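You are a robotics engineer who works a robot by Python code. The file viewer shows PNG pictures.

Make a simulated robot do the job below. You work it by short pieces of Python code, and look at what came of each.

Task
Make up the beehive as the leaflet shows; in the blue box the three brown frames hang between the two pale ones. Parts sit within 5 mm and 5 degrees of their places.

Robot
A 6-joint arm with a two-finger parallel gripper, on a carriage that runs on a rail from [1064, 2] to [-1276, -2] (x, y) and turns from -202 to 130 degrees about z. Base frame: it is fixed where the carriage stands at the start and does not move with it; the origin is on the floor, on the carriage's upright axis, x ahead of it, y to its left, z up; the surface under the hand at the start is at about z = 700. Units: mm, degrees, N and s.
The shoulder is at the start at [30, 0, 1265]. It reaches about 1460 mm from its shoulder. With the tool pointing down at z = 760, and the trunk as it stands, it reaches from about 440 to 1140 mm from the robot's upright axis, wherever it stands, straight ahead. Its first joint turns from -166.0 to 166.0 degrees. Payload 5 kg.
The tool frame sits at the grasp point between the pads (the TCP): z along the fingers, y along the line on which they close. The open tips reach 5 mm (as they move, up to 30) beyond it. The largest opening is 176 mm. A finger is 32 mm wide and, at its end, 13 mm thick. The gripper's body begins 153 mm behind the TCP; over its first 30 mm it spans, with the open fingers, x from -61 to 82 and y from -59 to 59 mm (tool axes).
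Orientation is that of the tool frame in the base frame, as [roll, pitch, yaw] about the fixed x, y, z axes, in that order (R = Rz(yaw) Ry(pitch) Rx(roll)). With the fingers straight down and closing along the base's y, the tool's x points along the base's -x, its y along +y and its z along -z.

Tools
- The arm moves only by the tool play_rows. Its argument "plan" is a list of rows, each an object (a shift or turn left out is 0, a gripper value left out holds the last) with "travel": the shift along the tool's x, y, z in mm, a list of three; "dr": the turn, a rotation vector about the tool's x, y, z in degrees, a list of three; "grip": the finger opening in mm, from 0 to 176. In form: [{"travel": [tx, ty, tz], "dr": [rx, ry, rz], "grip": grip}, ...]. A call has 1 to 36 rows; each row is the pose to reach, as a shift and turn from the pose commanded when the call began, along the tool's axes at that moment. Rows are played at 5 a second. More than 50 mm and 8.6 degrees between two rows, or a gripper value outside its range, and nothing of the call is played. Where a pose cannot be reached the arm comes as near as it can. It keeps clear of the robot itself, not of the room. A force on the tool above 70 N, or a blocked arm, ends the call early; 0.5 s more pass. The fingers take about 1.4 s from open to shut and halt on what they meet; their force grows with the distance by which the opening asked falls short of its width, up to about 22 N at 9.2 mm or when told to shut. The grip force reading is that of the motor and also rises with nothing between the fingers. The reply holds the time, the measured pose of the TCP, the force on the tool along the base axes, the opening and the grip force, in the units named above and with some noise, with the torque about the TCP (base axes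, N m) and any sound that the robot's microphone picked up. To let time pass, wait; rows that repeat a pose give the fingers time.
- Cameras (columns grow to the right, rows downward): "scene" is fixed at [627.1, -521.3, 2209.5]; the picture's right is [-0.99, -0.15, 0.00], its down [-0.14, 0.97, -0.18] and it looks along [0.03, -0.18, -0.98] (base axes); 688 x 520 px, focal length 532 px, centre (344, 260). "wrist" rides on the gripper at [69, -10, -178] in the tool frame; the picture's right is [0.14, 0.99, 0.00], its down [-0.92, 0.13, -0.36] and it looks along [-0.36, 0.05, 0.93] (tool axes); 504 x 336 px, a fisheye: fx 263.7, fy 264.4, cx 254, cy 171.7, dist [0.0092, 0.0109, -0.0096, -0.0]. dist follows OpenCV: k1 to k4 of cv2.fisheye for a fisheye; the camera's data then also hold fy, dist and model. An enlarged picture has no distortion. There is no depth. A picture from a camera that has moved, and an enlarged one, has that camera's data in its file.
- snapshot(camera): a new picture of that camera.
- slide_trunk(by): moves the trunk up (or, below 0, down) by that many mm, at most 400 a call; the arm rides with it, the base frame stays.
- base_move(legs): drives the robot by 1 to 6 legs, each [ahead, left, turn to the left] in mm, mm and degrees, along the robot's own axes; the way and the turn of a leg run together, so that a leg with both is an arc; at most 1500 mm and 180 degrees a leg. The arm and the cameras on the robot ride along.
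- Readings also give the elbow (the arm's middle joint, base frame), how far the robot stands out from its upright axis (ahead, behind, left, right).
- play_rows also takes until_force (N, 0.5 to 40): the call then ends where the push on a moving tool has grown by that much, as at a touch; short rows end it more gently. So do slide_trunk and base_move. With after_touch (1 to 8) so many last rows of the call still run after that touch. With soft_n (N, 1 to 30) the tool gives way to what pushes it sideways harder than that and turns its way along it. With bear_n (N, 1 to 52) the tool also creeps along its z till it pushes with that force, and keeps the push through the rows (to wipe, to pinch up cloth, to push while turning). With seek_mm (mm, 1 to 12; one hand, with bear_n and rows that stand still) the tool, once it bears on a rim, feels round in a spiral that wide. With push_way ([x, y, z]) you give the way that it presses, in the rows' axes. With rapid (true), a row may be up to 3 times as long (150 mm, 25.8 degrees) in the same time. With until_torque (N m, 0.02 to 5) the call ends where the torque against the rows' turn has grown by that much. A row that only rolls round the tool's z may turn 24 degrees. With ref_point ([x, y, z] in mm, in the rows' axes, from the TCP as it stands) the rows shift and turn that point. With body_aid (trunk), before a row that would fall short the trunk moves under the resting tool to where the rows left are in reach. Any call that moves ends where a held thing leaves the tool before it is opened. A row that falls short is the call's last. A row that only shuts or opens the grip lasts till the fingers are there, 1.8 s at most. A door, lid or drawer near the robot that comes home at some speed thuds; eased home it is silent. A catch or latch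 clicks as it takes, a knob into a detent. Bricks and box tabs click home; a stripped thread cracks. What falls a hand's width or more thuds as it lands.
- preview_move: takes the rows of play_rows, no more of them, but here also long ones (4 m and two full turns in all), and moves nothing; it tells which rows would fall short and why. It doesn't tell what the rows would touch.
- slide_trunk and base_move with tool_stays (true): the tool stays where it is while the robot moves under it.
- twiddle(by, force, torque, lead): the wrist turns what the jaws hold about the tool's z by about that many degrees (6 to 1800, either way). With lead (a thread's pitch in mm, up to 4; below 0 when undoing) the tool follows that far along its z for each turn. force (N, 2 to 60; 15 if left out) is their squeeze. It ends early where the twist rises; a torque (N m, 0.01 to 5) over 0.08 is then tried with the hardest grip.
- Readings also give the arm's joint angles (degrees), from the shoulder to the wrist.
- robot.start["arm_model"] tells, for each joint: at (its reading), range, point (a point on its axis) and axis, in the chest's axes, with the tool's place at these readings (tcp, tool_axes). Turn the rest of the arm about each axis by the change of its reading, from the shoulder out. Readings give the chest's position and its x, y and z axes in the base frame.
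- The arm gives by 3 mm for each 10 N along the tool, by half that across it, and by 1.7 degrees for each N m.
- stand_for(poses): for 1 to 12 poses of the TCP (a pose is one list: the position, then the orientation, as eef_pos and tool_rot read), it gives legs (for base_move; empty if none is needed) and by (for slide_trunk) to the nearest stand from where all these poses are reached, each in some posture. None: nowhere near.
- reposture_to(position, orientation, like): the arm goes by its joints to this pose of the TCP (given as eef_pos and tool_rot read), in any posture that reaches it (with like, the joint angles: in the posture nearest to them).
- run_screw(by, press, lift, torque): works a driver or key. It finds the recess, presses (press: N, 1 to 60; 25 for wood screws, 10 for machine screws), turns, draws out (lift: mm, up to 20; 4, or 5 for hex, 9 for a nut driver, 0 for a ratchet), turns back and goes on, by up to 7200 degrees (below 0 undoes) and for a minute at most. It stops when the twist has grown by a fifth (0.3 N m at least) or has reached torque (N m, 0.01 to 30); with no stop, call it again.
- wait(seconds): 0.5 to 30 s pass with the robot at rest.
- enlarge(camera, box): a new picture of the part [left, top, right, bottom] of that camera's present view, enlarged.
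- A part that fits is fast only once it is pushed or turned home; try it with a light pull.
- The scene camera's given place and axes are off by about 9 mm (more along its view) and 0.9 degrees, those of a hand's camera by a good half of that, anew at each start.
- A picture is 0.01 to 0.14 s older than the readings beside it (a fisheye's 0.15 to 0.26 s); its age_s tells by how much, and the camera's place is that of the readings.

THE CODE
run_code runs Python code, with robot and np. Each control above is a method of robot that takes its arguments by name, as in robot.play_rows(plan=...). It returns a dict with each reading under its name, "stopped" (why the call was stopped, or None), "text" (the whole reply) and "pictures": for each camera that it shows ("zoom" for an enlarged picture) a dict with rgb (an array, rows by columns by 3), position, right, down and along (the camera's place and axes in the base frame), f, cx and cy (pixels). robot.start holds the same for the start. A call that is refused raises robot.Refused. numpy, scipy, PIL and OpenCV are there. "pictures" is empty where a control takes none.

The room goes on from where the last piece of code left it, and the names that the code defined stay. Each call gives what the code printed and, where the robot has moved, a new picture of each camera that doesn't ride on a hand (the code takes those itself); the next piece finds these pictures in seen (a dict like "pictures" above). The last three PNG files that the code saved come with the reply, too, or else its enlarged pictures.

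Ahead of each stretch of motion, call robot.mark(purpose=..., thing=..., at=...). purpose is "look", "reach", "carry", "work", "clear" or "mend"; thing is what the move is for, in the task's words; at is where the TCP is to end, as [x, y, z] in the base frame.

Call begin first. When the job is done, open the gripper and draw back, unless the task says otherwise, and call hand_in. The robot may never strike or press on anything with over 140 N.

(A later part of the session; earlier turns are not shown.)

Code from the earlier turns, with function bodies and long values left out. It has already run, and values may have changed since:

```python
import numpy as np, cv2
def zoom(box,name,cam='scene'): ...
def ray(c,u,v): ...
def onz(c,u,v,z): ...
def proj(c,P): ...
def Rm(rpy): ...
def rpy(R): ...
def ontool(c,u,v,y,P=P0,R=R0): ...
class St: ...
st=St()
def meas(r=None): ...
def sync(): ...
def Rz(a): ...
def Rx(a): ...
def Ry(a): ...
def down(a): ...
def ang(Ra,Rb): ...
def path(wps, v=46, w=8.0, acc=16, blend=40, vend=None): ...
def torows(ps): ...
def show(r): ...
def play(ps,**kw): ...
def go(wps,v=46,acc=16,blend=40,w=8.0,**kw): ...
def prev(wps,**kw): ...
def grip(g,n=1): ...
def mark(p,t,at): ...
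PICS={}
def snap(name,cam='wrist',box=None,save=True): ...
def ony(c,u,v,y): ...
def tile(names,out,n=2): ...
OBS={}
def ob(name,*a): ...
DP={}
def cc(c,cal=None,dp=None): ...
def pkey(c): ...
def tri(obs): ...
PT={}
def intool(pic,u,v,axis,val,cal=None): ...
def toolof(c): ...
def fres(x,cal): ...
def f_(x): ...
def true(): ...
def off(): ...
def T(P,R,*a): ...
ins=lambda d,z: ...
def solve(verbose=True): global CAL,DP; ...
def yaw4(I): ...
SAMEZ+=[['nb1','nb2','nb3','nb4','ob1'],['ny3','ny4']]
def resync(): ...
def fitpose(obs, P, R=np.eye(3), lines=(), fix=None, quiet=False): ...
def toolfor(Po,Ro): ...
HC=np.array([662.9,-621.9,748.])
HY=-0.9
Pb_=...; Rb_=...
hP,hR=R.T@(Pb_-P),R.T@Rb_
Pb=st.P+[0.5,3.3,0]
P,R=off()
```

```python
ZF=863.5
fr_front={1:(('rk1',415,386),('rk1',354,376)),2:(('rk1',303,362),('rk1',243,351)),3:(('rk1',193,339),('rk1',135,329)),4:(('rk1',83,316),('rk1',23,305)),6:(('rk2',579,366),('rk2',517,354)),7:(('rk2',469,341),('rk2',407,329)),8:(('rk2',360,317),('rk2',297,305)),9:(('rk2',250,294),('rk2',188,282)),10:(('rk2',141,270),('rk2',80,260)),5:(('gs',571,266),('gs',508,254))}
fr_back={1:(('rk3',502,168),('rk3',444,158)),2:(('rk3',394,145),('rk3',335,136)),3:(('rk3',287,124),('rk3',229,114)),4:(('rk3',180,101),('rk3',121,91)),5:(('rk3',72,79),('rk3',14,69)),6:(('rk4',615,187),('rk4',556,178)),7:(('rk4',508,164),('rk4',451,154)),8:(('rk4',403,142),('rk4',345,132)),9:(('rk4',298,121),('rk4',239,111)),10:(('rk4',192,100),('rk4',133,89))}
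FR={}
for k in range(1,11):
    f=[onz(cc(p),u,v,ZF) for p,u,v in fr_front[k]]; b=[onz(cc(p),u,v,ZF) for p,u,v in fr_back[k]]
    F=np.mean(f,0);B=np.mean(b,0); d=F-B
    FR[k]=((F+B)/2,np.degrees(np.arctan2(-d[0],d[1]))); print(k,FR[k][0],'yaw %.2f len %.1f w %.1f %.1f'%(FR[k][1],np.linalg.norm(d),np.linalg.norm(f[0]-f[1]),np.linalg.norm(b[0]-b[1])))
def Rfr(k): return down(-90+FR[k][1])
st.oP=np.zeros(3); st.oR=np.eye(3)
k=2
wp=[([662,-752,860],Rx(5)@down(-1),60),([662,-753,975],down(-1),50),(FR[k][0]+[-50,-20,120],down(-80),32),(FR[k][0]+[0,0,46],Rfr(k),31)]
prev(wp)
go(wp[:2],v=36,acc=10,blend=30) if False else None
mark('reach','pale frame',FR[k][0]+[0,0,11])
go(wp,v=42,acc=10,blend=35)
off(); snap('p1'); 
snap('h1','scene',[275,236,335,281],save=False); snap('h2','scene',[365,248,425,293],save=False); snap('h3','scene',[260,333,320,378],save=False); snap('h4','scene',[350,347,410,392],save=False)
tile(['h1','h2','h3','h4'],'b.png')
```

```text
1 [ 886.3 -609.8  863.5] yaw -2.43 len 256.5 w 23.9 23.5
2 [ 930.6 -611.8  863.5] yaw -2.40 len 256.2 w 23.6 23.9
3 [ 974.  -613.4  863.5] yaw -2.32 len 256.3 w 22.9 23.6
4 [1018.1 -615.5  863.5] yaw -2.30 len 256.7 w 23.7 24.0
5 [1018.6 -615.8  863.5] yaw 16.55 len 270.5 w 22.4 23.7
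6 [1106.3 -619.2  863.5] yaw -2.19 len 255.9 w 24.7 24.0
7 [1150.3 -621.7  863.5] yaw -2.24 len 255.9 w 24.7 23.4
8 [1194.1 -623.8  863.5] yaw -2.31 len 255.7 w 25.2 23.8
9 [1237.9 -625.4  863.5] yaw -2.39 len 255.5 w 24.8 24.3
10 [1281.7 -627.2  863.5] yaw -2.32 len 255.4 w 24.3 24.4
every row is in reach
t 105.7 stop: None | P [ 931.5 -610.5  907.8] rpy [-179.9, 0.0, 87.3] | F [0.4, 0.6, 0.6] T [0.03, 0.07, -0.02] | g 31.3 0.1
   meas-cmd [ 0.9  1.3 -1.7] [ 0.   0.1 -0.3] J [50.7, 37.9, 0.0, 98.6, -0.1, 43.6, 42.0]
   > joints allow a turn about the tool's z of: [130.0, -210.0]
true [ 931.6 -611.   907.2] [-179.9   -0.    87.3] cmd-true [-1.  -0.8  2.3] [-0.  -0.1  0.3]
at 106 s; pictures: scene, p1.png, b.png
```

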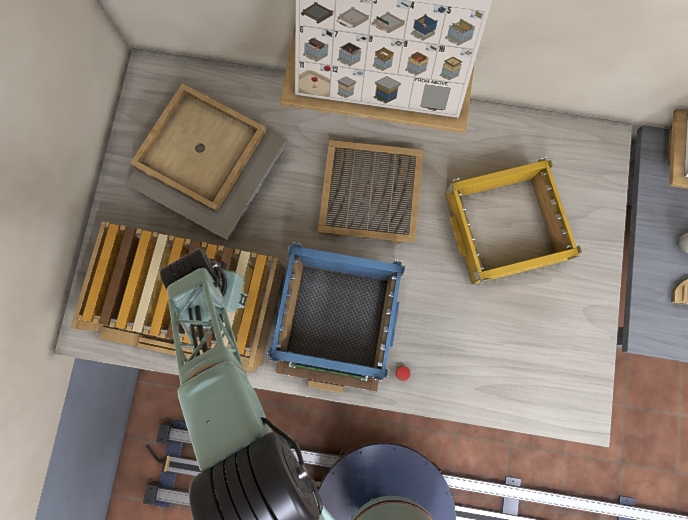

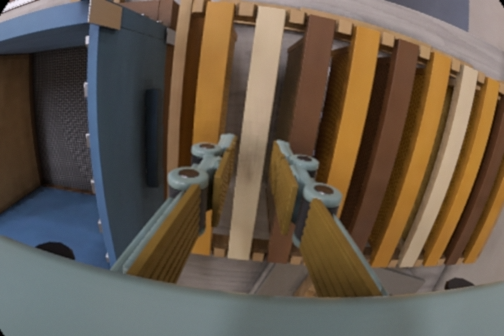

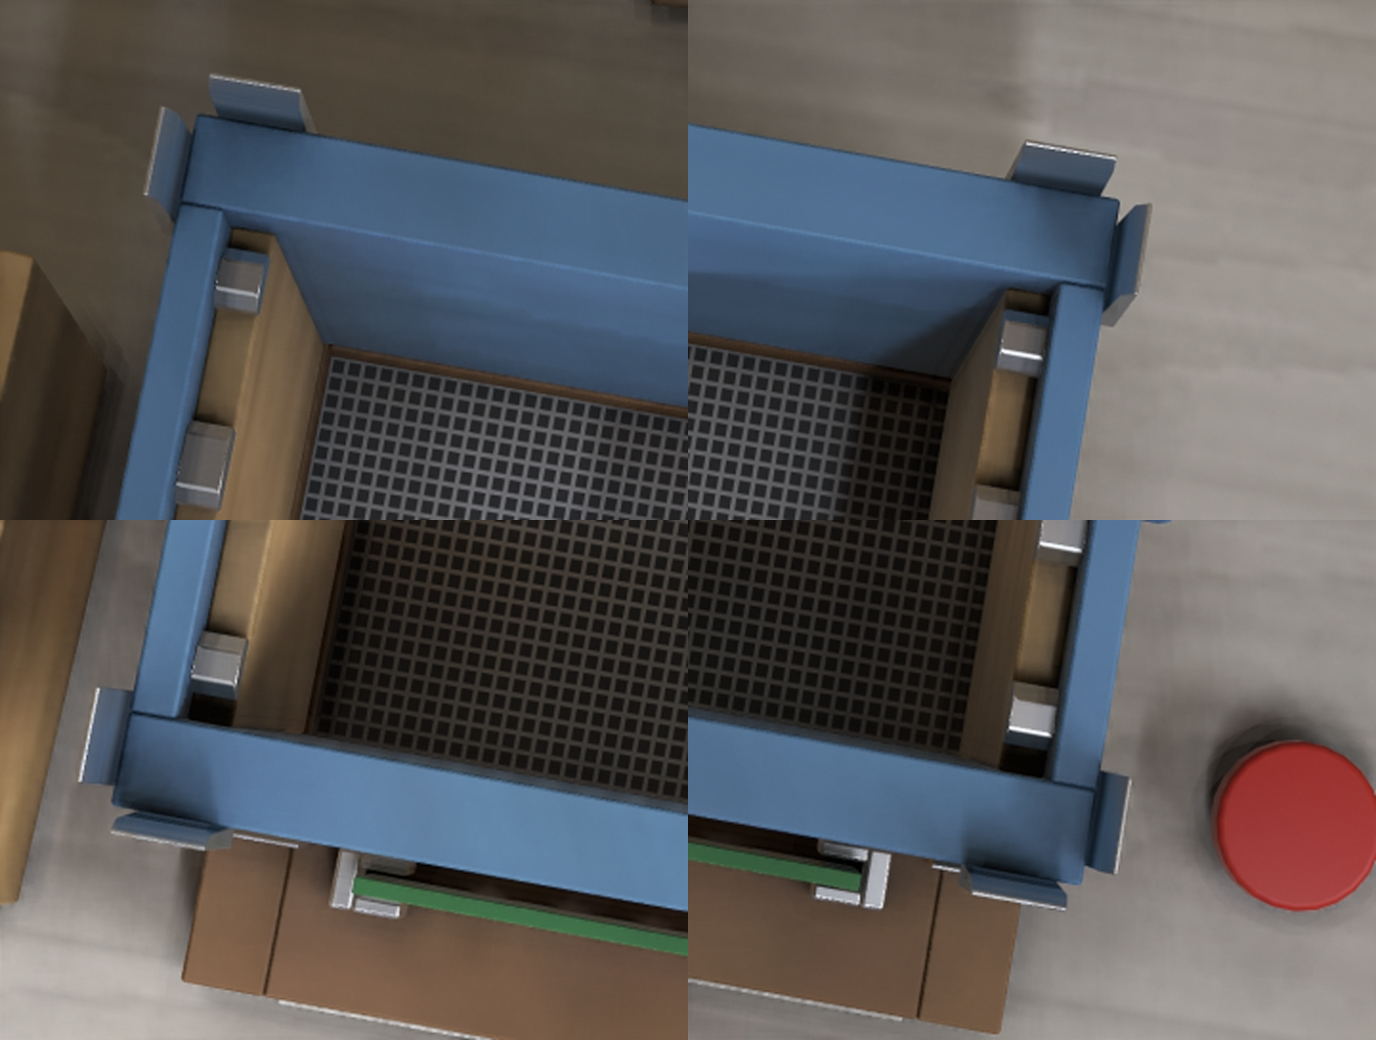

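```python
snap('p1a',box=[70,0,190,70],save=False); snap('p1b',box=[15,150,85,220],save=False); snap('p1c',box=[235,0,305,70],save=False); snap('p1d',box=[205,215,275,285],save=False)
tile(['p1a','p1b','p1c','p1d'],'a.png')
snap('p1e',box=[135,0,195,60])
```

```text
at 106 s; pictures: a.png, p1e.png
```

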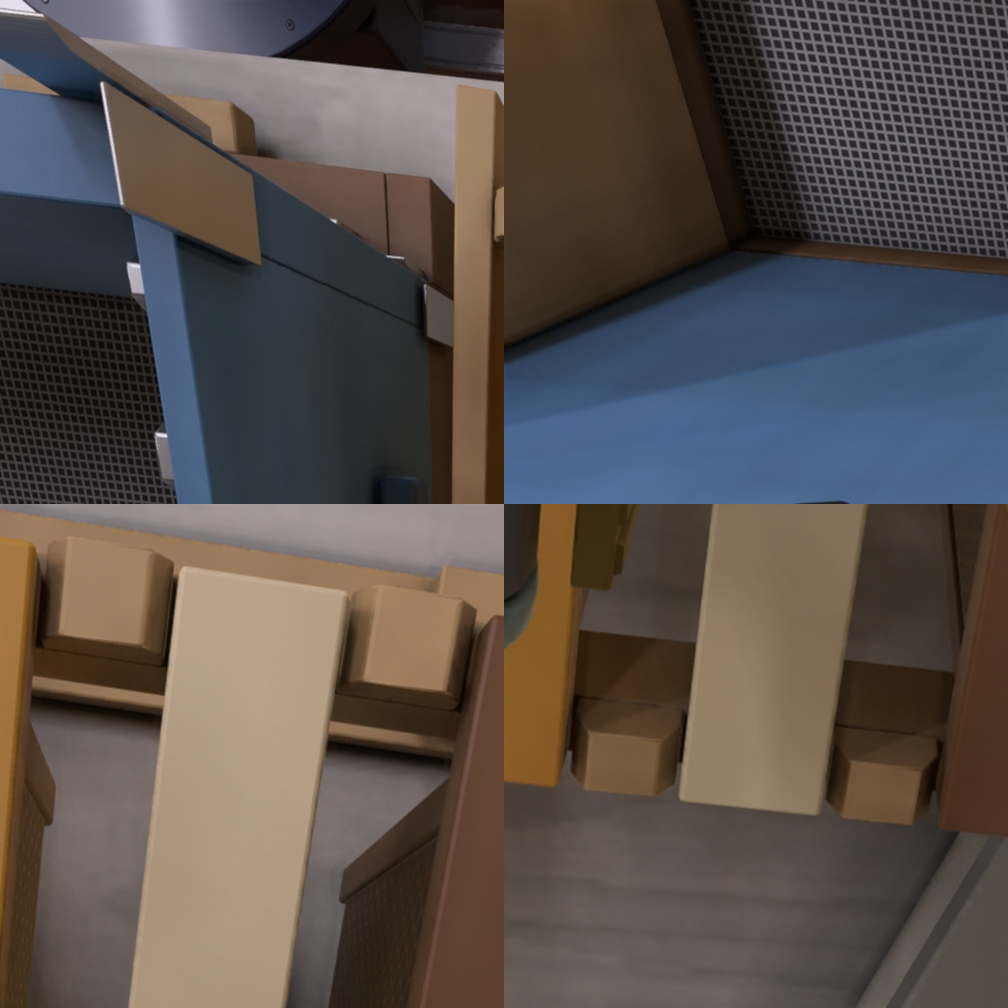

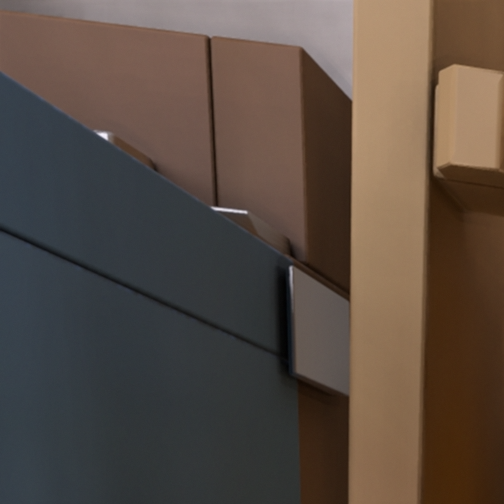

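```python
ob('q_FL',('p1e',303,47),('h3',181,462)); ob('q_iFL',('p1e',211,37),('h3',265,473)); ob('q_bb',('p1b',225,248),('h2',263,381))
ob('q2a',('p1c',180,63),('rk1',303,362)); ob('q2b',('p1c',347,88),('rk1',243,351)); ob('q2c',('p1d',176,296),('rk3',394,145)); ob('q2d',('p1d',315,311),('rk3',335,136))
SAMEZ+=[['q2a','q2b','q2c','q2d','r3a'],['q_FL','q_iFL','fl_FR']]
OBS.pop('r8a',None)
solve(('q','fl','nb','tr_FR','r3'))
for k,v in DP.items(): print(np.array(k),np.round(v,2).tolist())
for z in (908,912,915):
    O=[onz(cc('h1'),197,114,z),onz(cc('h2'),432,199,z),onz(cc('h4'),394,364,z),onz(cc('h3'),112,283,z)]
    print(z,np.mean(O,0),yaw4(O),[round(np.linalg.norm(O[i]-O[i-1]),1) for i in range(4)])
snap('hl','scene',[268,243,308,363]); snap('hr','scene',[372,258,412,378])
```

```text
cost 62.71759204975814 CAL [-12.06, 0.89, -7.07, -0.35, 0.15, -0.99, 1.32, 3.45, -7.35, -0.02, -0.15, 0.37]
  big nb2 b2 [ 6.6 -0.2]
  big r3b rk1 [-1.1 -3. ]
  big tr_BL1 v2e [-4.  -0.8]
tr_FR [ 501.5 -832.6  740.7] [0.5 0.6 0.7]
fl_iBR [ 541.3 -736.2  746.9] [0.5 0.6 1. ]
fl_iBL [ 781.4 -740.3  746.7] [0.8 0.6 1. ]
fl_BL [ 800.7 -759.4  747. ] [0.8 0.6 1. ]
fl_FR [ 526.2 -435.5  733.3] [0.5 0.7 1.3]
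fl_iFR [ 546.4 -435.6  733.5] [0.5 0.7 1.4]
r3a [ 967.7 -485.7  863.3] [0.6 0.6 0.9]
r3b [ 991.3 -486.5  863.3] [0.6 0.7 1. ]
nb1 [ 295.3 -640.6  861.6] [0.7 0.7 1. ]
nb2 [  31.7 -641.3  861.4] [0.9 0.7 1.1]
nb3 [  33.5 -401.   861.5] [0.9 0.9 1. ]
nb4 [ 294.5 -401.3  861.6] [0.7 0.7 1.1]
q_FL [ 806.3 -443.4  733.2] [0.6 0.5 1.3]
q_iFL [ 786.4 -443.6  733.1] [0.6 0.5 1.3]
q_bb [ 542.7 -741.3  747.6] [0.6 0.7 1.7]
q2a [ 924.3 -483.3  863.3] [0.5 0.5 1. ]
q2b [ 947.7 -484.2  863.2] [0.5 0.5 1. ]
q2c [ 913.5 -739.3  863.1] [0.6 0.8 1. ]
q2d [ 937.  -739.8  863.3] [0.6 0.8 1. ]
[  17.3 -662.6 1222. ] [0.13, -0.17, 0.15, -0.07, -0.1, -0.02]
[  94.3 -664.7 1088.6] [0.2, -0.11, -0.27, 0.04, -0.04, 0.06]
[ 519.7 -272.1 1077.6] [-0.25, 0.78, -0.5, 0.17, 0.16, 0.05]
[ 540.  -840.5 1006.2] [-0.25, 0.67, 1.08, 0.33, 0.04, -0.09]
[ 550.7 -829.5  949.4] [0.3, -0.34, -0.38, 0.0, 0.03, -0.1]
[ 925.2 -541.7 1085.3] [-0.11, -0.5, 0.67, -0.14, 0.14, 0.19]
[1016.2 -377.1 1079.5] [-0.32, -0.01, -0.18, -0.11, -0.07, -0.15]
[1022.4 -440.5  962.4] [0.23, -0.11, -0.01, 0.0, -0.04, 0.0]
908 [ 665.3 -624.   908. ] (np.float64(-0.8188159183942282), np.float64(-0.820073194172547)) [np.float64(280.3), np.float64(280.9), np.float64(280.9), np.float64(280.9)]
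912 [ 665.2 -623.6  912. ] (np.float64(-0.8188159183942346), np.float64(-0.8200731941725602)) [np.float64(279.4), np.float64(280.0), np.float64(280.1), np.float64(280.1)]
915 [ 665.1 -623.4  915. ] (np.float64(-0.8188159183942222), np.float64(-0.8200731941725585)) [np.float64(278.8), np.float64(279.4), np.float64(279.4), np.float64(279.4)]
at 106 s; pictures: hl.png, hr.png
```

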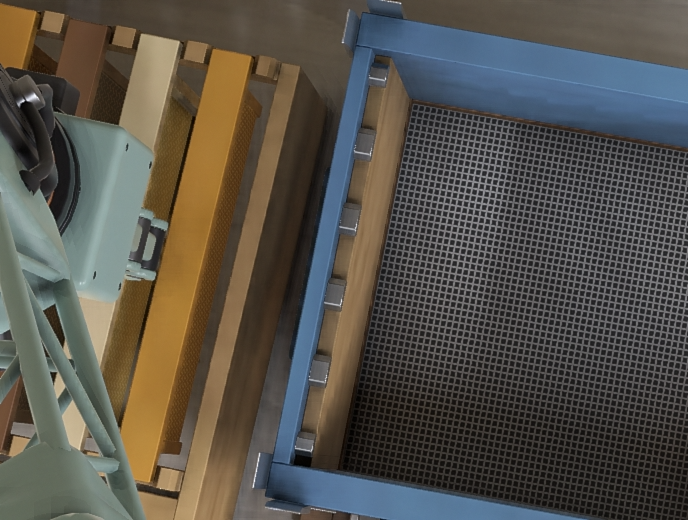

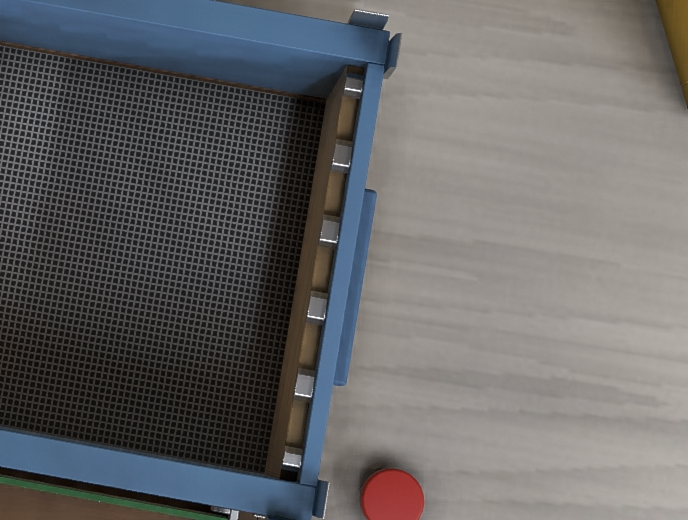

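```python
BT=np.array([665.0,-623.4,911.]); BY=-0.82
bx=Rz(BY)@[1,0,0]; by=Rz(BY)@[0,1,0]
for p,q in (('hr',[(352,86),(342,156),(329,231),(317,307),(304,385),(291,459)]),('hl',[(378,73),(364,143),(350,217),(334,292),(319,370),(304,442)])):
    print([np.round([(onz(cc(p),u,v,904)-BT)@bx,(onz(cc(p),u,v,904)-BT)@by],1).tolist() for u,v in q])
fr_front[5]=(('gs',334,219),('gs',262,206))
for k in range(1,11):
    f=[onz(cc(p),u,v,ZF) for p,u,v in fr_front[k]]; b=[onz(cc(p),u,v,ZF) for p,u,v in fr_back[k]]
    F=np.mean(f,0);B=np.mean(b,0); d=F-B
    FR[k]=((F+B)/2,np.degrees(np.arctan2(-d[0],d[1]))); print(k,FR[k][0],'yaw %.2f len %.1f'%(FR[k][1],np.linalg.norm(d)))
k=2
P,R=off(); C=np.mean([PT['q2'+s] for s in 'abcd'],0); print(C, R.T@(C-P))
G=C+[0,0,-18+29]
go([T(G+[0,0,22],Rfr(k),31),T(G,Rfr(k),31)],v=5,blend=3,until_force=5)
if not st.r['stopped']:
    grip(0); off()
    mark('carry','pale frame',BT+by*-88+[0,0,8])
    go([(st.P+[0,0,20],None,0,8),(st.P+[0,0,60],None,0)],v=20,acc=8,blend=1)
    off(); snap('p2'); snap('p2a',box=[225,0,315,90],save=False); snap('p2b',box=[195,215,285,305],save=False); tile(['p2a','p2b'],'a.png')
```

```text
[[-123.9, -106.3], [-124.7, -65.3], [-124.3, -21.7], [-124.5, 21.9], [-124.4, 66.2], [-123.9, 107.7]]
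[[125.3, -107.7], [125.3, -66.2], [124.9, -22.8], [125.6, 20.9], [125.3, 65.5], [125.7, 106.4]]
1 [ 886.4 -609.7  863.5] yaw -2.42 len 256.4
2 [ 930.7 -611.7  863.5] yaw -2.39 len 256.1
3 [ 974.  -613.4  863.5] yaw -2.31 len 256.2
4 [1018.1 -615.4  863.5] yaw -2.29 len 256.5
5 [1061.6 -616.9  863.5] yaw -1.98 len 256.9
6 [1106.2 -619.2  863.5] yaw -2.17 len 255.7
7 [1150.2 -621.6  863.5] yaw -2.23 len 255.8
8 [1193.9 -623.7  863.5] yaw -2.30 len 255.6
9 [1237.7 -625.3  863.5] yaw -2.37 len 255.4
10 [1281.5 -627.1  863.5] yaw -2.30 len 255.2
true [ 931.6 -611.   907.2] [-179.9   -0.    87.3] cmd-true [-1.  -0.8  2.3] [-0.  -0.1  0.3]
[ 930.6 -611.7  863.2] [-0.7 -0.8 44. ]
t 107.6 stop: stopped in row 7: the force on the tool changed by as much as was asked; the commanded pose now lies on the row's line, as far along as the tool got | P [ 929.6 -611.7  884.6] rpy [179.8, 0.0, 88.0] | F [-0.3, -1.0, 0.8] T [-0.01, -0.05, 0.0] | g 31.3 0.0
   meas-cmd [ -1.    0.1 -24.9] [-0.  -0.2  0.4] J [50.9, 39.3, 0.0, 99.5, 0.3, 41.1, 41.0]
   > joints allow a turn about the tool's z of: [130.0, -210.0]
   > stopped in row 7: the force on the tool changed by as much as was asked; the commanded pose now lies on the row's line, as far along as the tool got
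at 108 s; pictures: scene
```

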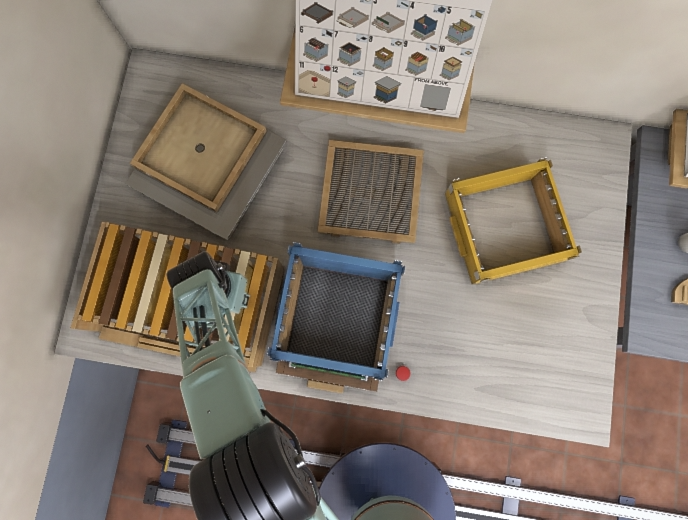

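```python
off(); snap('p2'); snap('p2a',box=[170,100,340,230]); snap('p2b',box=[185,115,250,180],save=False); snap('p2c',box=[262,120,327,185],save=False); tile(['p2b','p2c'],'a.png')
```

```text
true [ 928.8 -612.4  883.4] [179.7  -0.1  88. ] cmd-true [0.8 0.7 1.2] [-0.1  0.1  0. ]
at 108 s; pictures: p2.png, p2a.png, a.png
```

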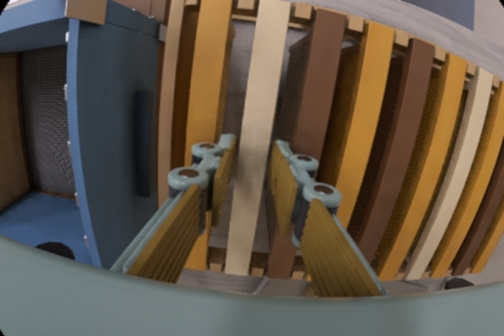

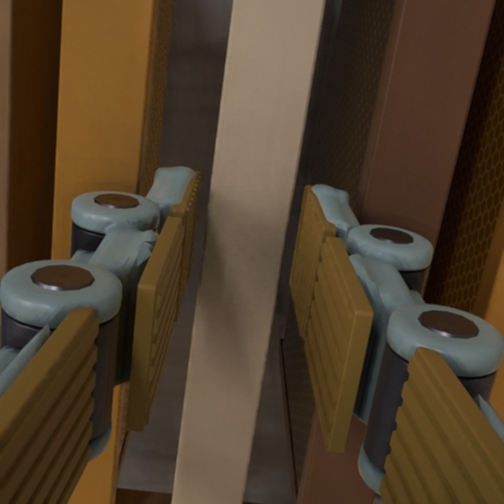

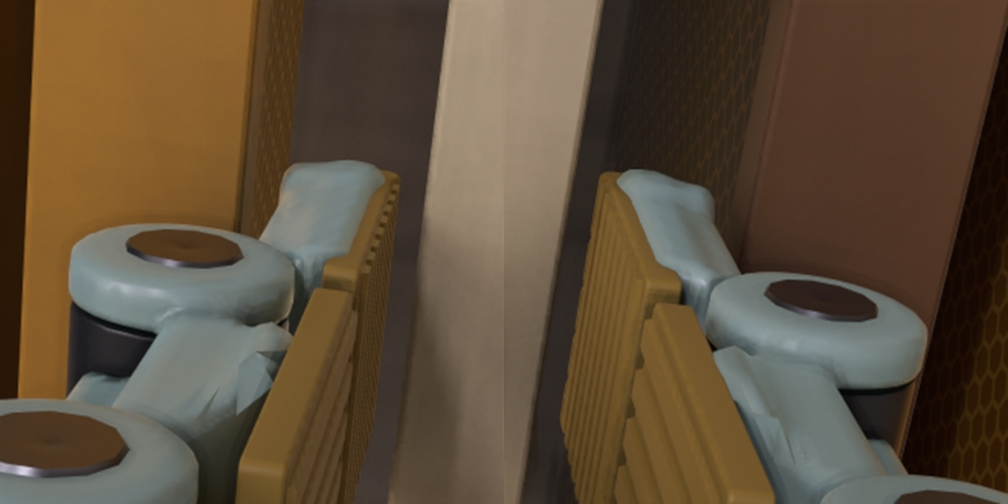

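```python
k=2
go([T(C+[0,0,20.3],Rfr(k),29)],v=3) if False else None
grip(0); Pg,Rg=off()
mark('carry','pale frame',BT+by*-88+[0,0,16])
go([(st.P+[0.8,0.4,18],None,0,8),(st.P+[0.8,0.4,60],None,0)],v=20,acc=8,blend=1)
off(); snap('p3'); snap('p3a',box=[225,0,315,90],save=False); snap('p3b',box=[195,215,285,305],save=False); tile(['p3a','p3b'],'a.png')
print(intool('r1c',376,235,0,0) if False else '', 'bottom of brown frame:',ony(cc('r1c'),374,236,-499),ony(cc('r1c'),375,183,-499))
```

```text
t 108.1 stop: None | P [ 929.5 -611.8  884.6] rpy [179.8, 0.0, 88.0] | F [0.5, -0.1, -0.3] T [0.03, -0.05, 0.0] | g 24.1 21.4
   meas-cmd [-0.1 -0.1  0. ] [0. 0. 0.] J [50.9, 39.3, 0.0, 99.5, 0.3, 41.2, 41.0]
   > mean force: [-0.41, 0.14, 0.62]
   > joints allow a turn about the tool's z of: [130.0, -210.0]
true [ 928.7 -612.5  883.4] [179.8  -0.1  88. ] cmd-true [0.9 0.8 1.2] [-0.1  0.1  0. ]
t 109.7 stop: None | P [ 929.8 -612.7  943.8] rpy [179.8, 0.1, 88.0] | F [0.1, -1.2, -1.6] T [0.01, -0.03, 0.02] | g 24.1 21.7
   meas-cmd [-0.6 -1.4 -0.8] [-0.1  0.  -0. ] J [50.9, 35.8, 0.0, 97.5, 0.3, 46.6, 41.0]
   > joints allow a turn about the tool's z of: [130.0, -210.0]
true [ 930.1 -612.   944.1] [179.8  -0.   87.8] cmd-true [0.3 0.7 0.5] [-0.  -0.1  0.2]
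 bottom of brown frame: [ 990.2 -499.   728.3] [ 969.2 -499.   727. ]
at 110 s; pictures: scene, p3.png, a.png
```

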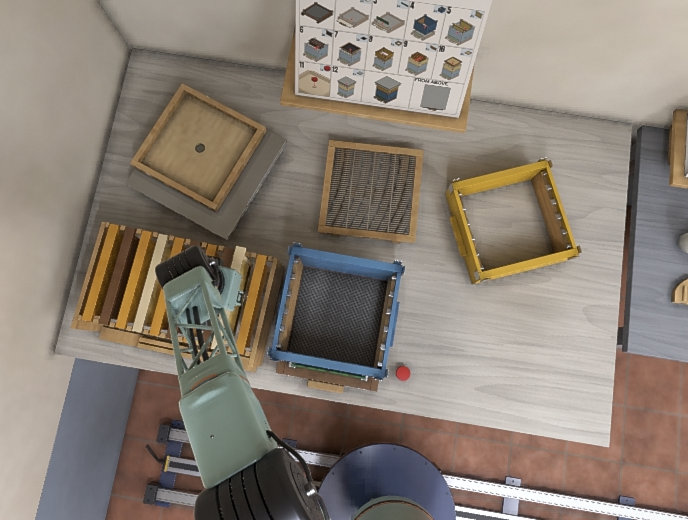

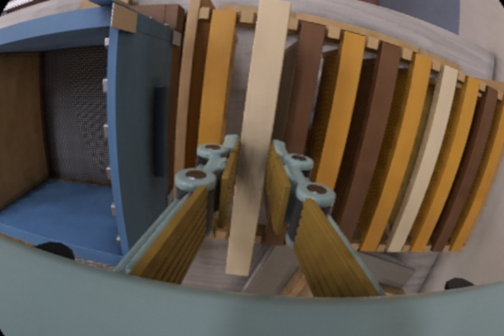

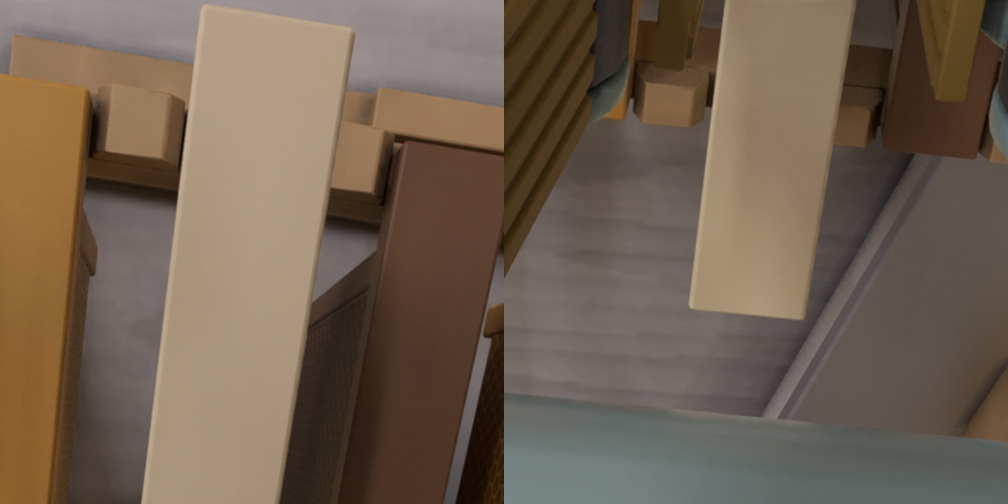

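```python
def inhand(pa,a1,a2,pb,b1,b2,L=256.):
    # top-bar end corners -> centre and yaw in the tool frame, depth from the known length
    def ends(z): return (intool(pa,*a1,2,z)+intool(pa,*a2,2,z))/2,(intool(pb,*b1,2,z)+intool(pb,*b2,2,z))/2
    e=ends(20); z=20+(L/np.linalg.norm(e[0]-e[1])-1)*205; e=ends(z); d=e[0]-e[1]
    print('ends',e[0],e[1],'w',round(np.linalg.norm(intool(pa,*a1,2,z)-intool(pa,*a2,2,z)),1),round(np.linalg.norm(intool(pb,*b1,2,z)-intool(pb,*b2,2,z)),1))
    return (e[0]+e[1])/2,np.degrees(np.arctan2(d[1],d[0]))
fc,fyaw=inhand('p3a',(201,4),(355,29),'p3b',(185,308),(302,319)); print(fc,fyaw)
def slotP(i,B=None): return (BT if B is None else B)+by*(44*i-0.3)+bx*0.5
Rp=down(BY)
def tcp_for(S,ztop): return np.array([S[0],S[1],ztop])-Rp@fc
S=slotP(-2)
st.oP=np.zeros(3); st.oR=np.eye(3)
wp=[([930.3,-611.5,1050],None,0),([900,-625,1118],down(-80),0),(tcp_for(S,1098)+[25,5,0],down(-4),0),(tcp_for(S,1062),Rp,0)]
prev(wp)
mark('carry','pale frame',tcp_for(S,907))
go(wp,v=40,acc=9,blend=30)
off(); snap('p4'); snap('p4s','scene',[255,225,425,395])
```

```text
ends [128.5   0.1  19.3] [-127.5   -0.    19.3] w 23.8 24.1
[ 0.5  0.  19.3] 0.023472805185493755
every row is in reach
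t 114.4 stop: None | P [ 663.3 -711.6 1080.1] rpy [179.8, -0.2, 178.9] | F [0.5, -0.9, -0.3] T [-0.01, 0.0, 0.02] | g 24.1 21.8
   meas-cmd [-1.4  0.2 -1.2] [ 0.2  0.2 -0.3] J [71.8, 26.5, 0.0, 96.0, -0.2, 57.8, -70.6]
   > joints allow a turn about the tool's z of: [240.0, -100.0]
true [ 663.8 -712.9 1080.4] [179.8  -0.2 178.9] cmd-true [1.  1.1 0.9] [-0.2 -0.2  0.3]
at 114 s; pictures: scene, p4.png, p4s.png
```

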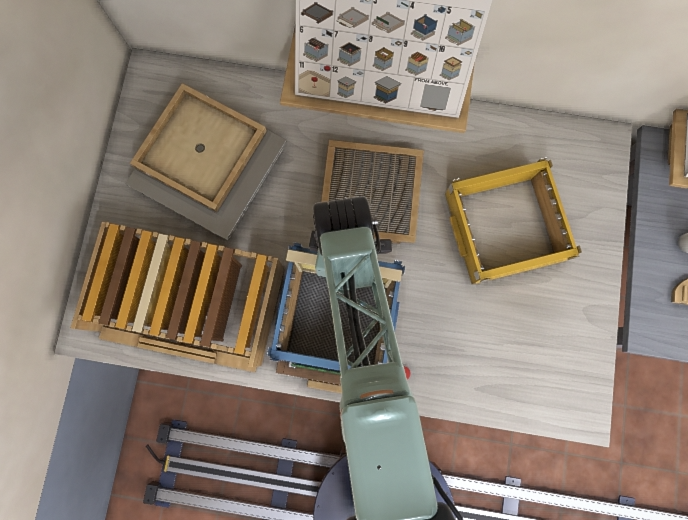

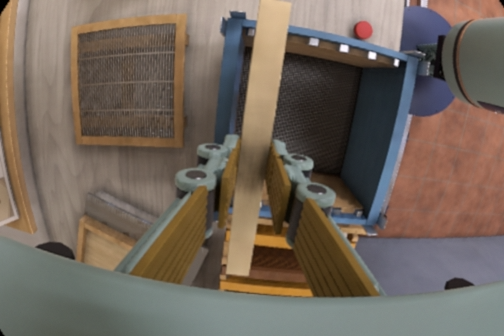

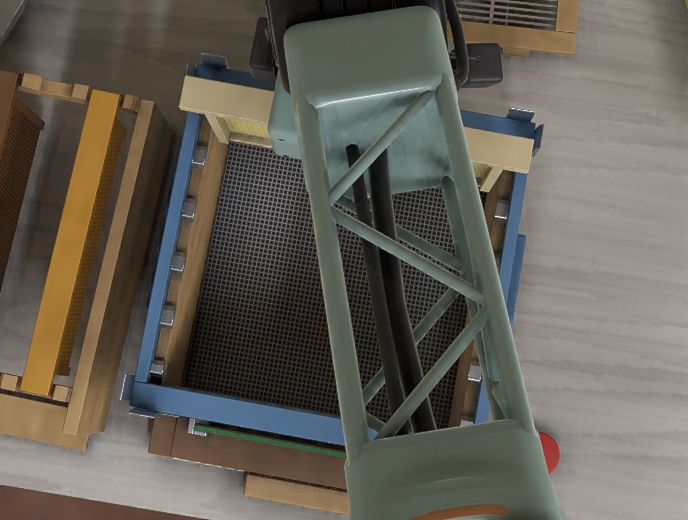

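```python
snap('p4r',box=[70,180,200,290],save=False); snap('p4x',box=[140,5,210,75],save=False); snap('p4y',box=[135,95,205,165],save=False); snap('p4z',box=[210,5,280,75],save=False); tile(['p4r','p4x','p4y','p4z'],'b.png')
off()
go([T(tcp_for(S,1030),Rp,0),T(tcp_for(S,930),Rp,0)],v=22,acc=7,blend=10)
off(); snap('p5'); snap('p5a',box=[225,0,315,90],save=False); snap('p5b',box=[195,215,285,305],save=False); tile(['p5a','p5b'],'a.png')
```

```text
true [ 663.8 -712.9 1080.4] [179.8  -0.2 178.9] cmd-true [1.  1.1 0.9] [-0.2 -0.2  0.3]
t 116.6 stop: None | P [ 665.4 -708.6  950. ] rpy [-179.8, 0.2, 179.5] | F [0.2, -0.1, -0.4] T [-0.02, -0.02, 0.01] | g 24.1 21.4
   meas-cmd [-0.3  2.  -0.2] [-0.  0.  0.] J [71.8, 32.5, 0.0, 103.6, 0.3, 43.6, -71.4]
   > joints allow a turn about the tool's z of: [240.0, -100.0]
true [ 665.5 -709.4  949.3] [-179.8    0.3  179.3] cmd-true [ 0.2 -1.2  0.9] [0.1 0.1 0.2]
at 117 s; pictures: scene, b.png, p5.png, a.png
```

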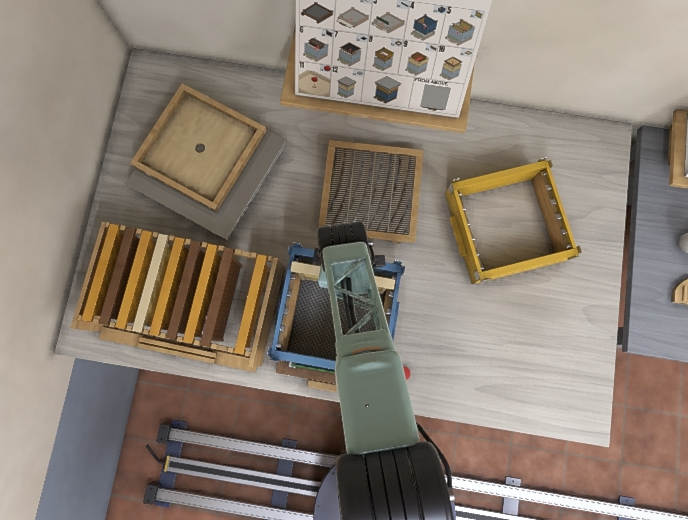

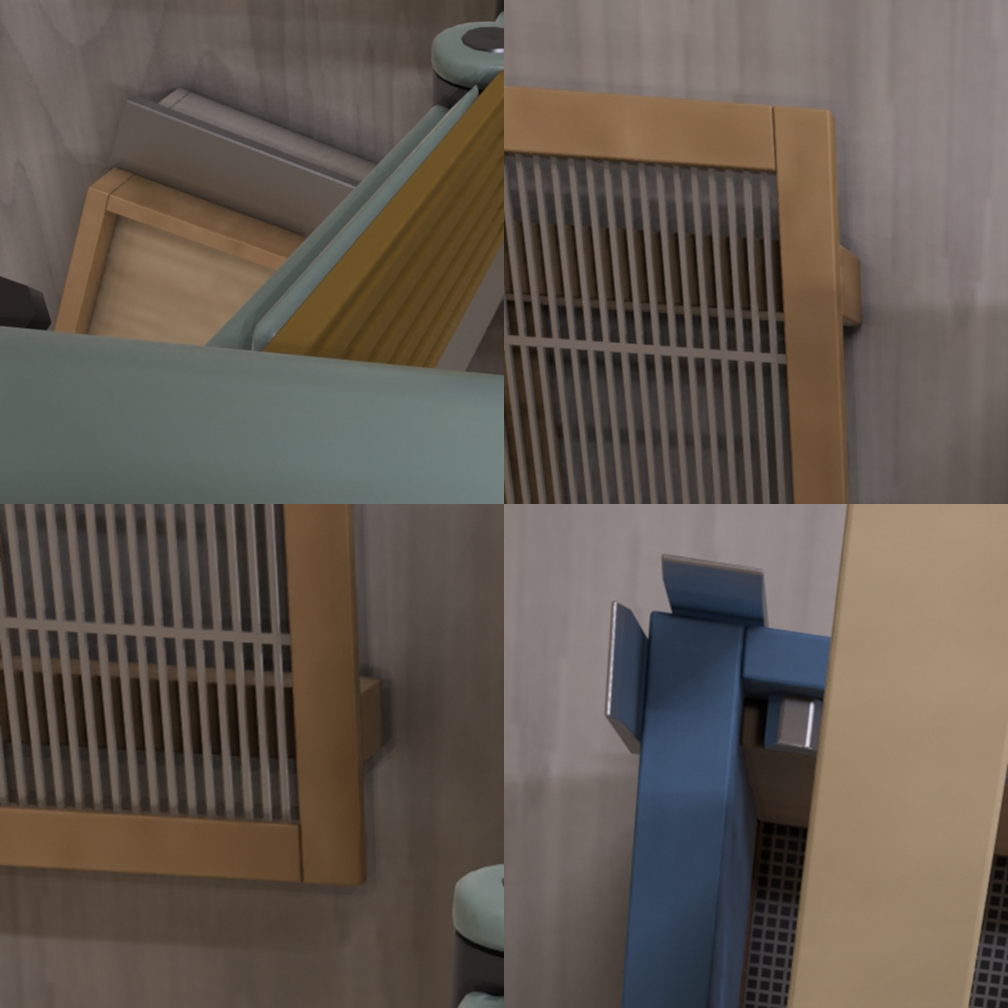

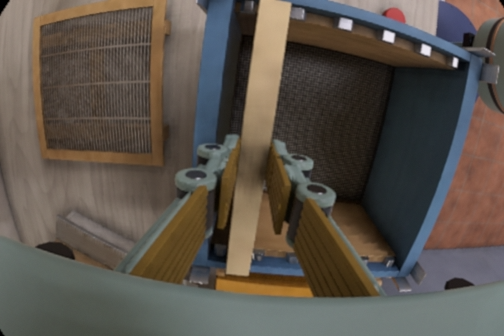

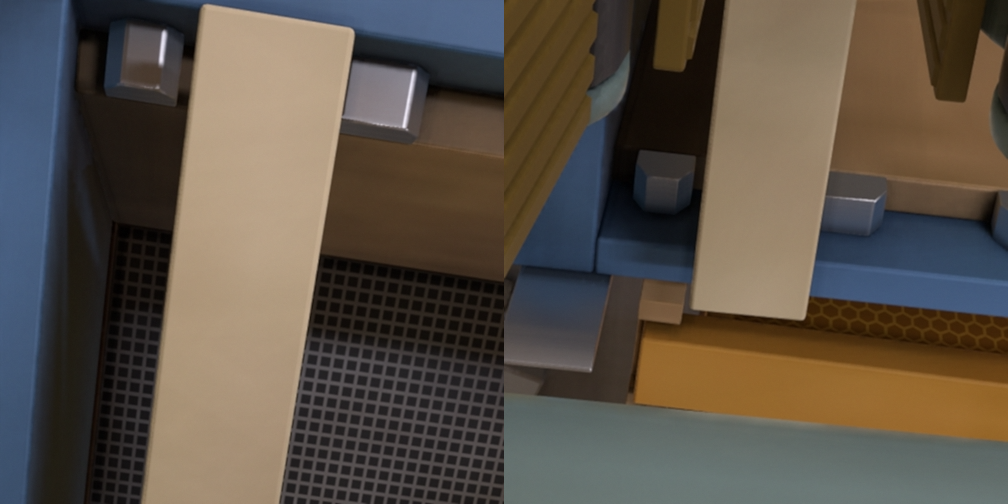

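```python
P,R=toolof(PICS['p5a'])
def inbox(X,B=None): X=np.array(X)-(BT if B is None else B); return np.array([X@bx,X@by,X[2]])
print('frame ends',inbox(P+R@(fc+[128,0,0])),inbox(P+R@(fc-[128,0,0])))
c=cc('p5a'); print('near teeth top',[inbox(onz(c,*q,904)) for q in [(126,21),(168,26),(121,86),(163,91),(418,67),(409,127)]])
c=cc('p5b'); print('far teeth top',[inbox(onz(c,*q,904)) for q in [(147,176),(179,178),(145,211),(176,213),(371,201),(366,235)]],'corner',inbox(onz(c,98,239,911)))
```

```text
frame ends [-126.7  -86.3   18.4] [129.3 -85.8  19.6]
near teeth top [array([-129.8, -111.1,   -7. ]), array([-130.1, -103.9,   -7. ]), array([-120.4, -110.8,   -7. ]), array([-120.6, -103.5,   -7. ]), array([-130. ,  -60.1,   -7. ]), array([-121.1,  -59.7,   -7. ])]
far teeth top [array([ 119.2, -110.2,   -7. ]), array([ 118.8, -103.2,   -7. ]), array([ 128.8, -109.9,   -7. ]), array([ 128.4, -102.9,   -7. ]), array([119.1, -60.2,  -7. ]), array([128.6, -59.9,  -7. ])] corner [ 131.9 -119.     0. ]
at 117 s; pictures: none, as the robot has not moved
```

```python
Pb=st.P+[-1.0,-1.9,0]
go([(Pb+[0,0,-7],None,0),(Pb+[0,0,-28],None,0)],v=3,blend=3,until_force=3.5)
P,R=off(); print('frame ends',inbox(P+R@(fc+[128,0,0])),inbox(P+R@(fc-[128,0,0])))
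snap('p6a',box=[225,0,315,90],save=False); snap('p6b',box=[195,215,285,305],save=False); tile(['p6a','p6b'],'a.png')
```

```text
t 119.0 stop: stopped in row 9: the force on the tool changed by as much as was asked; the commanded pose now lies on the row's line, as far along as the tool got | P [ 663.7 -711.9  929.2] rpy [-179.9, 0.2, 179.4] | F [0.6, -0.5, -0.3] T [0.03, 0.0, 0.01] | g 24.1 21.7
   meas-cmd [ -2.   -1.3 -21. ] [ 0.1  0.  -0.1] J [72.0, 33.9, 0.0, 104.0, 0.4, 41.9, -71.6]
   > joints allow a turn about the tool's z of: [240.0, -100.0]
   > stopped in row 9: the force on the tool changed by as much as was asked; the commanded pose now lies on the row's line, as far along as the tool got
true [ 664.4 -711.6  928.3] [-179.9    0.3  179.4] cmd-true [-0.7 -0.3  0.9] [0.  0.1 0. ]
frame ends [-127.7  -88.6   -2.8] [128.3 -87.7  -1.2]
at 119 s; pictures: scene, a.png
```

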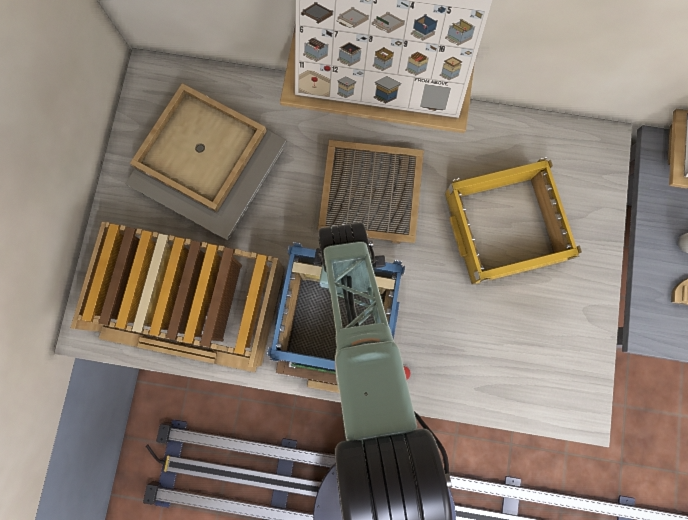

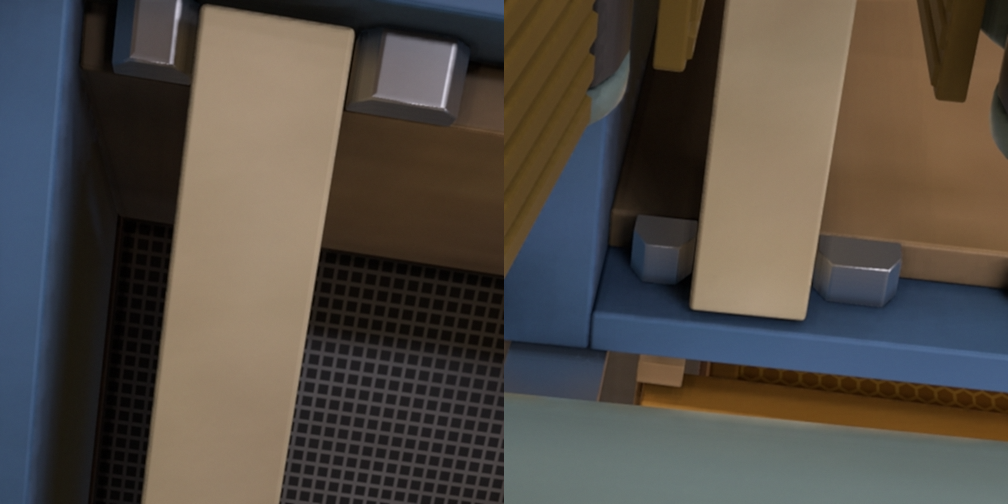

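```python
def zero(): st.oP=np.zeros(3); st.oR=np.eye(3)
def release_and_pick(k,name,zsafe,first=False):
    C=FR[k][0].copy(); C[2]=863.3
    mark('clear','frame',st.P+[0,0,45])
    grip(29)
    zero()
    mark('reach',name,C+[0,0,20])
    up=st.P.copy(); up[2]=zsafe
    mid=C+[0,0,0]; mid[2]=max(zsafe-25,950); mid[:2]=C[:2]+(up[:2]-C[:2])*0.12
    go([(st.P+[0,0,14],None,29,14),(up,None,29),(mid,down(-84),29.5),(C+[0,0,42],Rfr(k),29.5)],v=46,acc=12,blend=28)
    P,R=off()
    snap('k_pre',box=[195,70,315,190],save=False)
    c=cc('k_pre'); 
    r=go([T(C+[0,0,32],Rfr(k),29.5),T(C+[0,0,20],Rfr(k),29.5)],v=5,blend=3,until_force=5)
    P,R=off()
    if r['stopped'] and P[2]>C[2]+23: snap('k_stop',box=[170,100,340,230]); return False
    grip(0); off()
    if not 22<st.r['grip_width']<26: print('odd width'); snap('k_stop',box=[170,100,340,230]); return False
    return True
def carry(k,i,name,B,H):
    S=slotP(i,B); zero(); p0=st.P.copy()
    zhi=B[2]+20+H+22
    mark('carry',name,tcp_for(S,B[2]-3))
    hi=tcp_for(S,zhi); d=hi-p0; d[2]=0; d/=np.linalg.norm(d)
    z1=863+H+12+20
    wp=[(p0+[0,0,14],None,0,10),([p0[0],p0[1],z1+25],None,0)]
    q=np.array([min(p0[0]-15,935),p0[1],hi[2]+8]); wp.append((q,down(-78),0))
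    wp+=[(hi+[0,0,22],Rp,0),(tcp_for(S,B[2]+19),Rp,0,26)]
    r=go(wp,v=42,acc=9,blend=30)
    P,R=off(); print('frame ends',inbox(P+R@(fc+[128,0,0]),B),inbox(P+R@(fc-[128,0,0]),B))
    snap('k_a',box=[225,0,315,90],save=False); snap('k_b',box=[195,215,285,305],save=False); tile(['k_a','k_b'],'a.png'); snap('k_w')
fc=np.array([0,0,20.])
if release_and_pick(7,'pale frame',985): carry(7,2,'pale frame',BT,138)
```

```text
t 120.0 stop: None | P [ 663.7 -711.5  929.3] rpy [-179.8, 0.2, 179.5] | F [0.5, 2.4, 1.9] T [-0.02, 0.05, 0.05] | g 29.0 0.1
   meas-cmd [0.  0.4 0.1] [-0.1  0.   0.1] J [72.0, 33.8, 0.0, 104.1, 0.4, 41.7, -71.6]
   > mean force: [0.25, 1.5, 0.71]
   > joints allow a turn about the tool's z of: [240.0, -100.0]
t 123.7 stop: None | P [1148.5 -622.2  905.1] rpy [-179.8, -0.2, 87.5] | F [-0.1, -0.4, -1.3] T [0.03, 0.05, 0.0] | g 29.0 0.0
   meas-cmd [-1.7 -0.6 -0.2] [ 0.2  0.2 -0.3] J [40.9, 50.4, 0.0, 71.2, 0.1, 58.8, 51.6]
   > joints allow a turn about the tool's z of: [120.0, -220.0]
true [1150.2 -623.   905.3] [-179.8   -0.3   87.5] cmd-true [-0.   1.3  0. ] [-0.3 -0.2  0.3]
t 125.0 stop: None | P [1151.  -621.6  883.7] rpy [179.8, 0.2, 88.1] | F [-0.2, 1.6, 2.7] T [0.01, -0.08, -0.04] | g 29.0 0.2
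   meas-cmd [ 0.9 -1.3  0.4] [0.1 0.1 0. ] J [40.9, 51.1, 0.0, 72.6, -0.1, 56.1, 51.2]
   > joints allow a turn about the tool's z of: [120.0, -220.0]
true [1151.3 -622.5  883.2] [179.9   0.2  87.9] cmd-true [-1.1  2.2  0.1] [-0.1 -0.2  0.1]
t 125.8 stop: None | P [1149.7 -621.6  883.9] rpy [179.8, 0.2, 88.0] | F [-2.4, 0.0, 2.3] T [0.02, 0.04, -0.08] | g 24.1 21.7
   meas-cmd [-0.4 -1.3  0.6] [ 0.1  0.1 -0.1] J [40.9, 51.1, 0.0, 72.7, -0.1, 56.0, 51.3]
   > mean force: [-1.07, 0.46, 1.82]
   > joints allow a turn about the tool's z of: [120.0, -220.0]
true [1149.6 -622.5  883.2] [179.8   0.2  87.8] cmd-true [0.5 2.2 0.1] [-0.1 -0.   0.3]
t 132.6 stop: None | P [ 668.5 -537.2  948.8] rpy [180.0, -0.2, 179.1] | F [0.2, 0.3, -1.9] T [0.01, 0.0, 0.02] | g 24.1 21.6
   meas-cmd [ 1.7 -1.5 -1.2] [ 0.   0.2 -0.1] J [66.1, 22.5, 0.0, 124.1, -0.2, 33.5, -65.1]
   > joints allow a turn about the tool's z of: [230.0, -100.0]
true [ 667.4 -536.2  949.2] [-179.9   -0.   179.1] cmd-true [-0.7  0.5  0.8] [ 0.1 -0.   0. ]
frame ends [-126.8   87.3   18.3] [129.2  87.1  18.2]
at 133 s; pictures: scene, a.png, k_w.png
```

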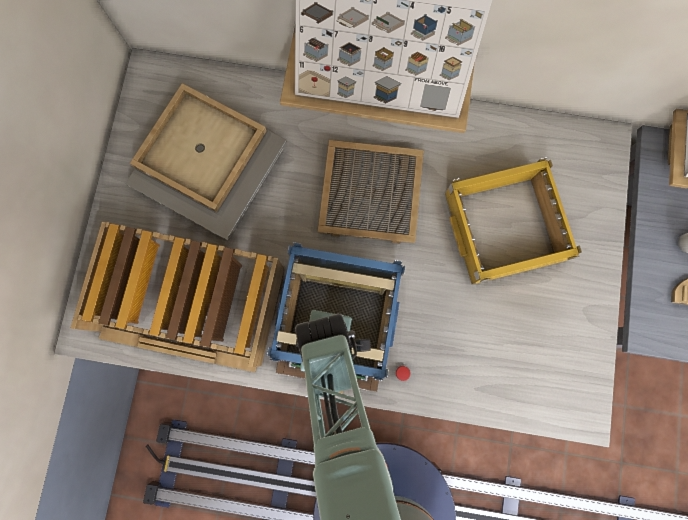

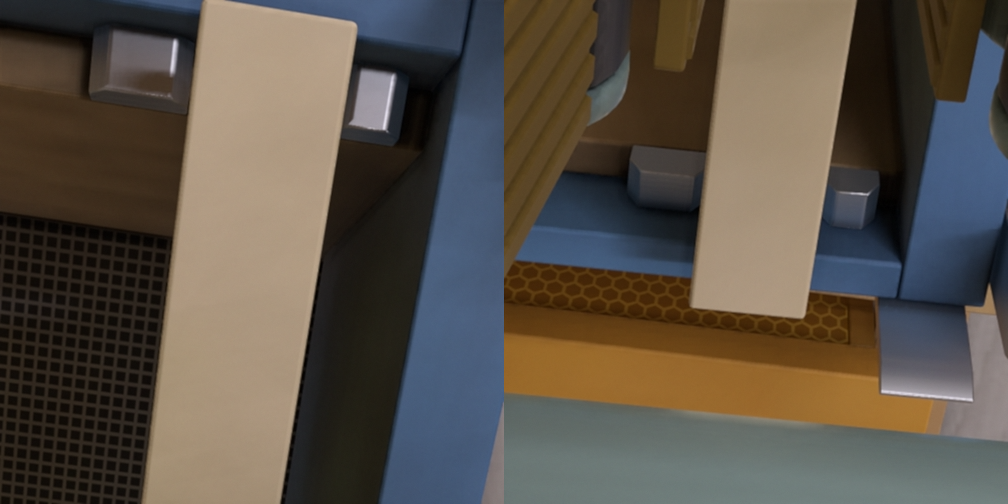

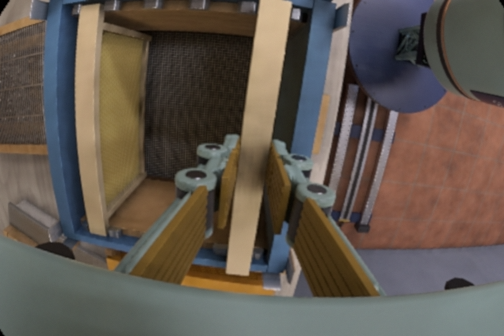

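```python
def teeth(pa,qa,pb,qb,B):
    print('near',[inbox(onz(cc(pa),*q,B[2]-7),B)[:2] for q in qa],'far',[inbox(onz(cc(pb),*q,B[2]-7),B)[:2] for q in qb])
teeth('k_a',[(112,28),(180,36),(358,67),(397,70),(388,131)],'k_b',[(138,172),(191,175),(333,194),(362,196)],BT)
fc,_=inhand('k_a',(202,-1),(357,23),'k_b',(187,306),(302,318))
def lower(i,B,dy=0,dx=0,ztop=-3.5):
    P,R=true(); e=inbox(P+R@fc,B); d=bx*(dx-e[0])+by*(44*i+dy-e[1]); print('correct',d)
    Pb=st.P+d; dz=ztop-(e[2])
    r=go([(Pb+[0,0,-7],None,0),(Pb+[0,0,dz],None,0)],v=3.5,blend=3,until_force=5)
    P,R=off(); e=inbox(P+R@fc,B); print('frame at',e)
    snap('k_c',box=[225,0,315,90],save=False); snap('k_d',box=[195,215,285,305],save=False); tile(['k_c','k_d'],'seat.png')
    return e[2]<0.3
ok=lower(2,BT,0.0,0)
```

```text
near [array([-129.6,   60.3]), array([-130. ,   72.1]), array([-129.6,  103.4]), array([-130. ,  110.2]), array([-120.9,  110.5])] far [array([116.9,  60.8]), array([116.2,  72.4]), array([117.1, 104.1]), array([116.8, 110.6])]
ends [129.1   0.2  19.1] [-126.9    0.1   19.1] w 23.9 23.7
correct [-0.   0.7  0. ]
t 134.3 stop: None | P [ 667.5 -535.4  926.4] rpy [180.0, -0.2, 179.1] | F [0.9, -1.0, -1.6] T [0.01, 0.0, 0.02] | g 24.1 21.8
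   meas-cmd [ 0.8 -0.3 -0.9] [ 0.   0.2 -0.1] J [66.1, 24.2, 0.0, 125.1, -0.1, 30.8, -65.1]
   > joints allow a turn about the tool's z of: [230.0, -100.0]
true [ 667.3 -535.5  926.9] [-179.9   -0.1  179.1] cmd-true [-0.6  0.5  0.4] [ 0.1 -0.1  0.1]
frame at [-0.1 88.1 -3.1]
at 134 s; pictures: scene, seat.png
```

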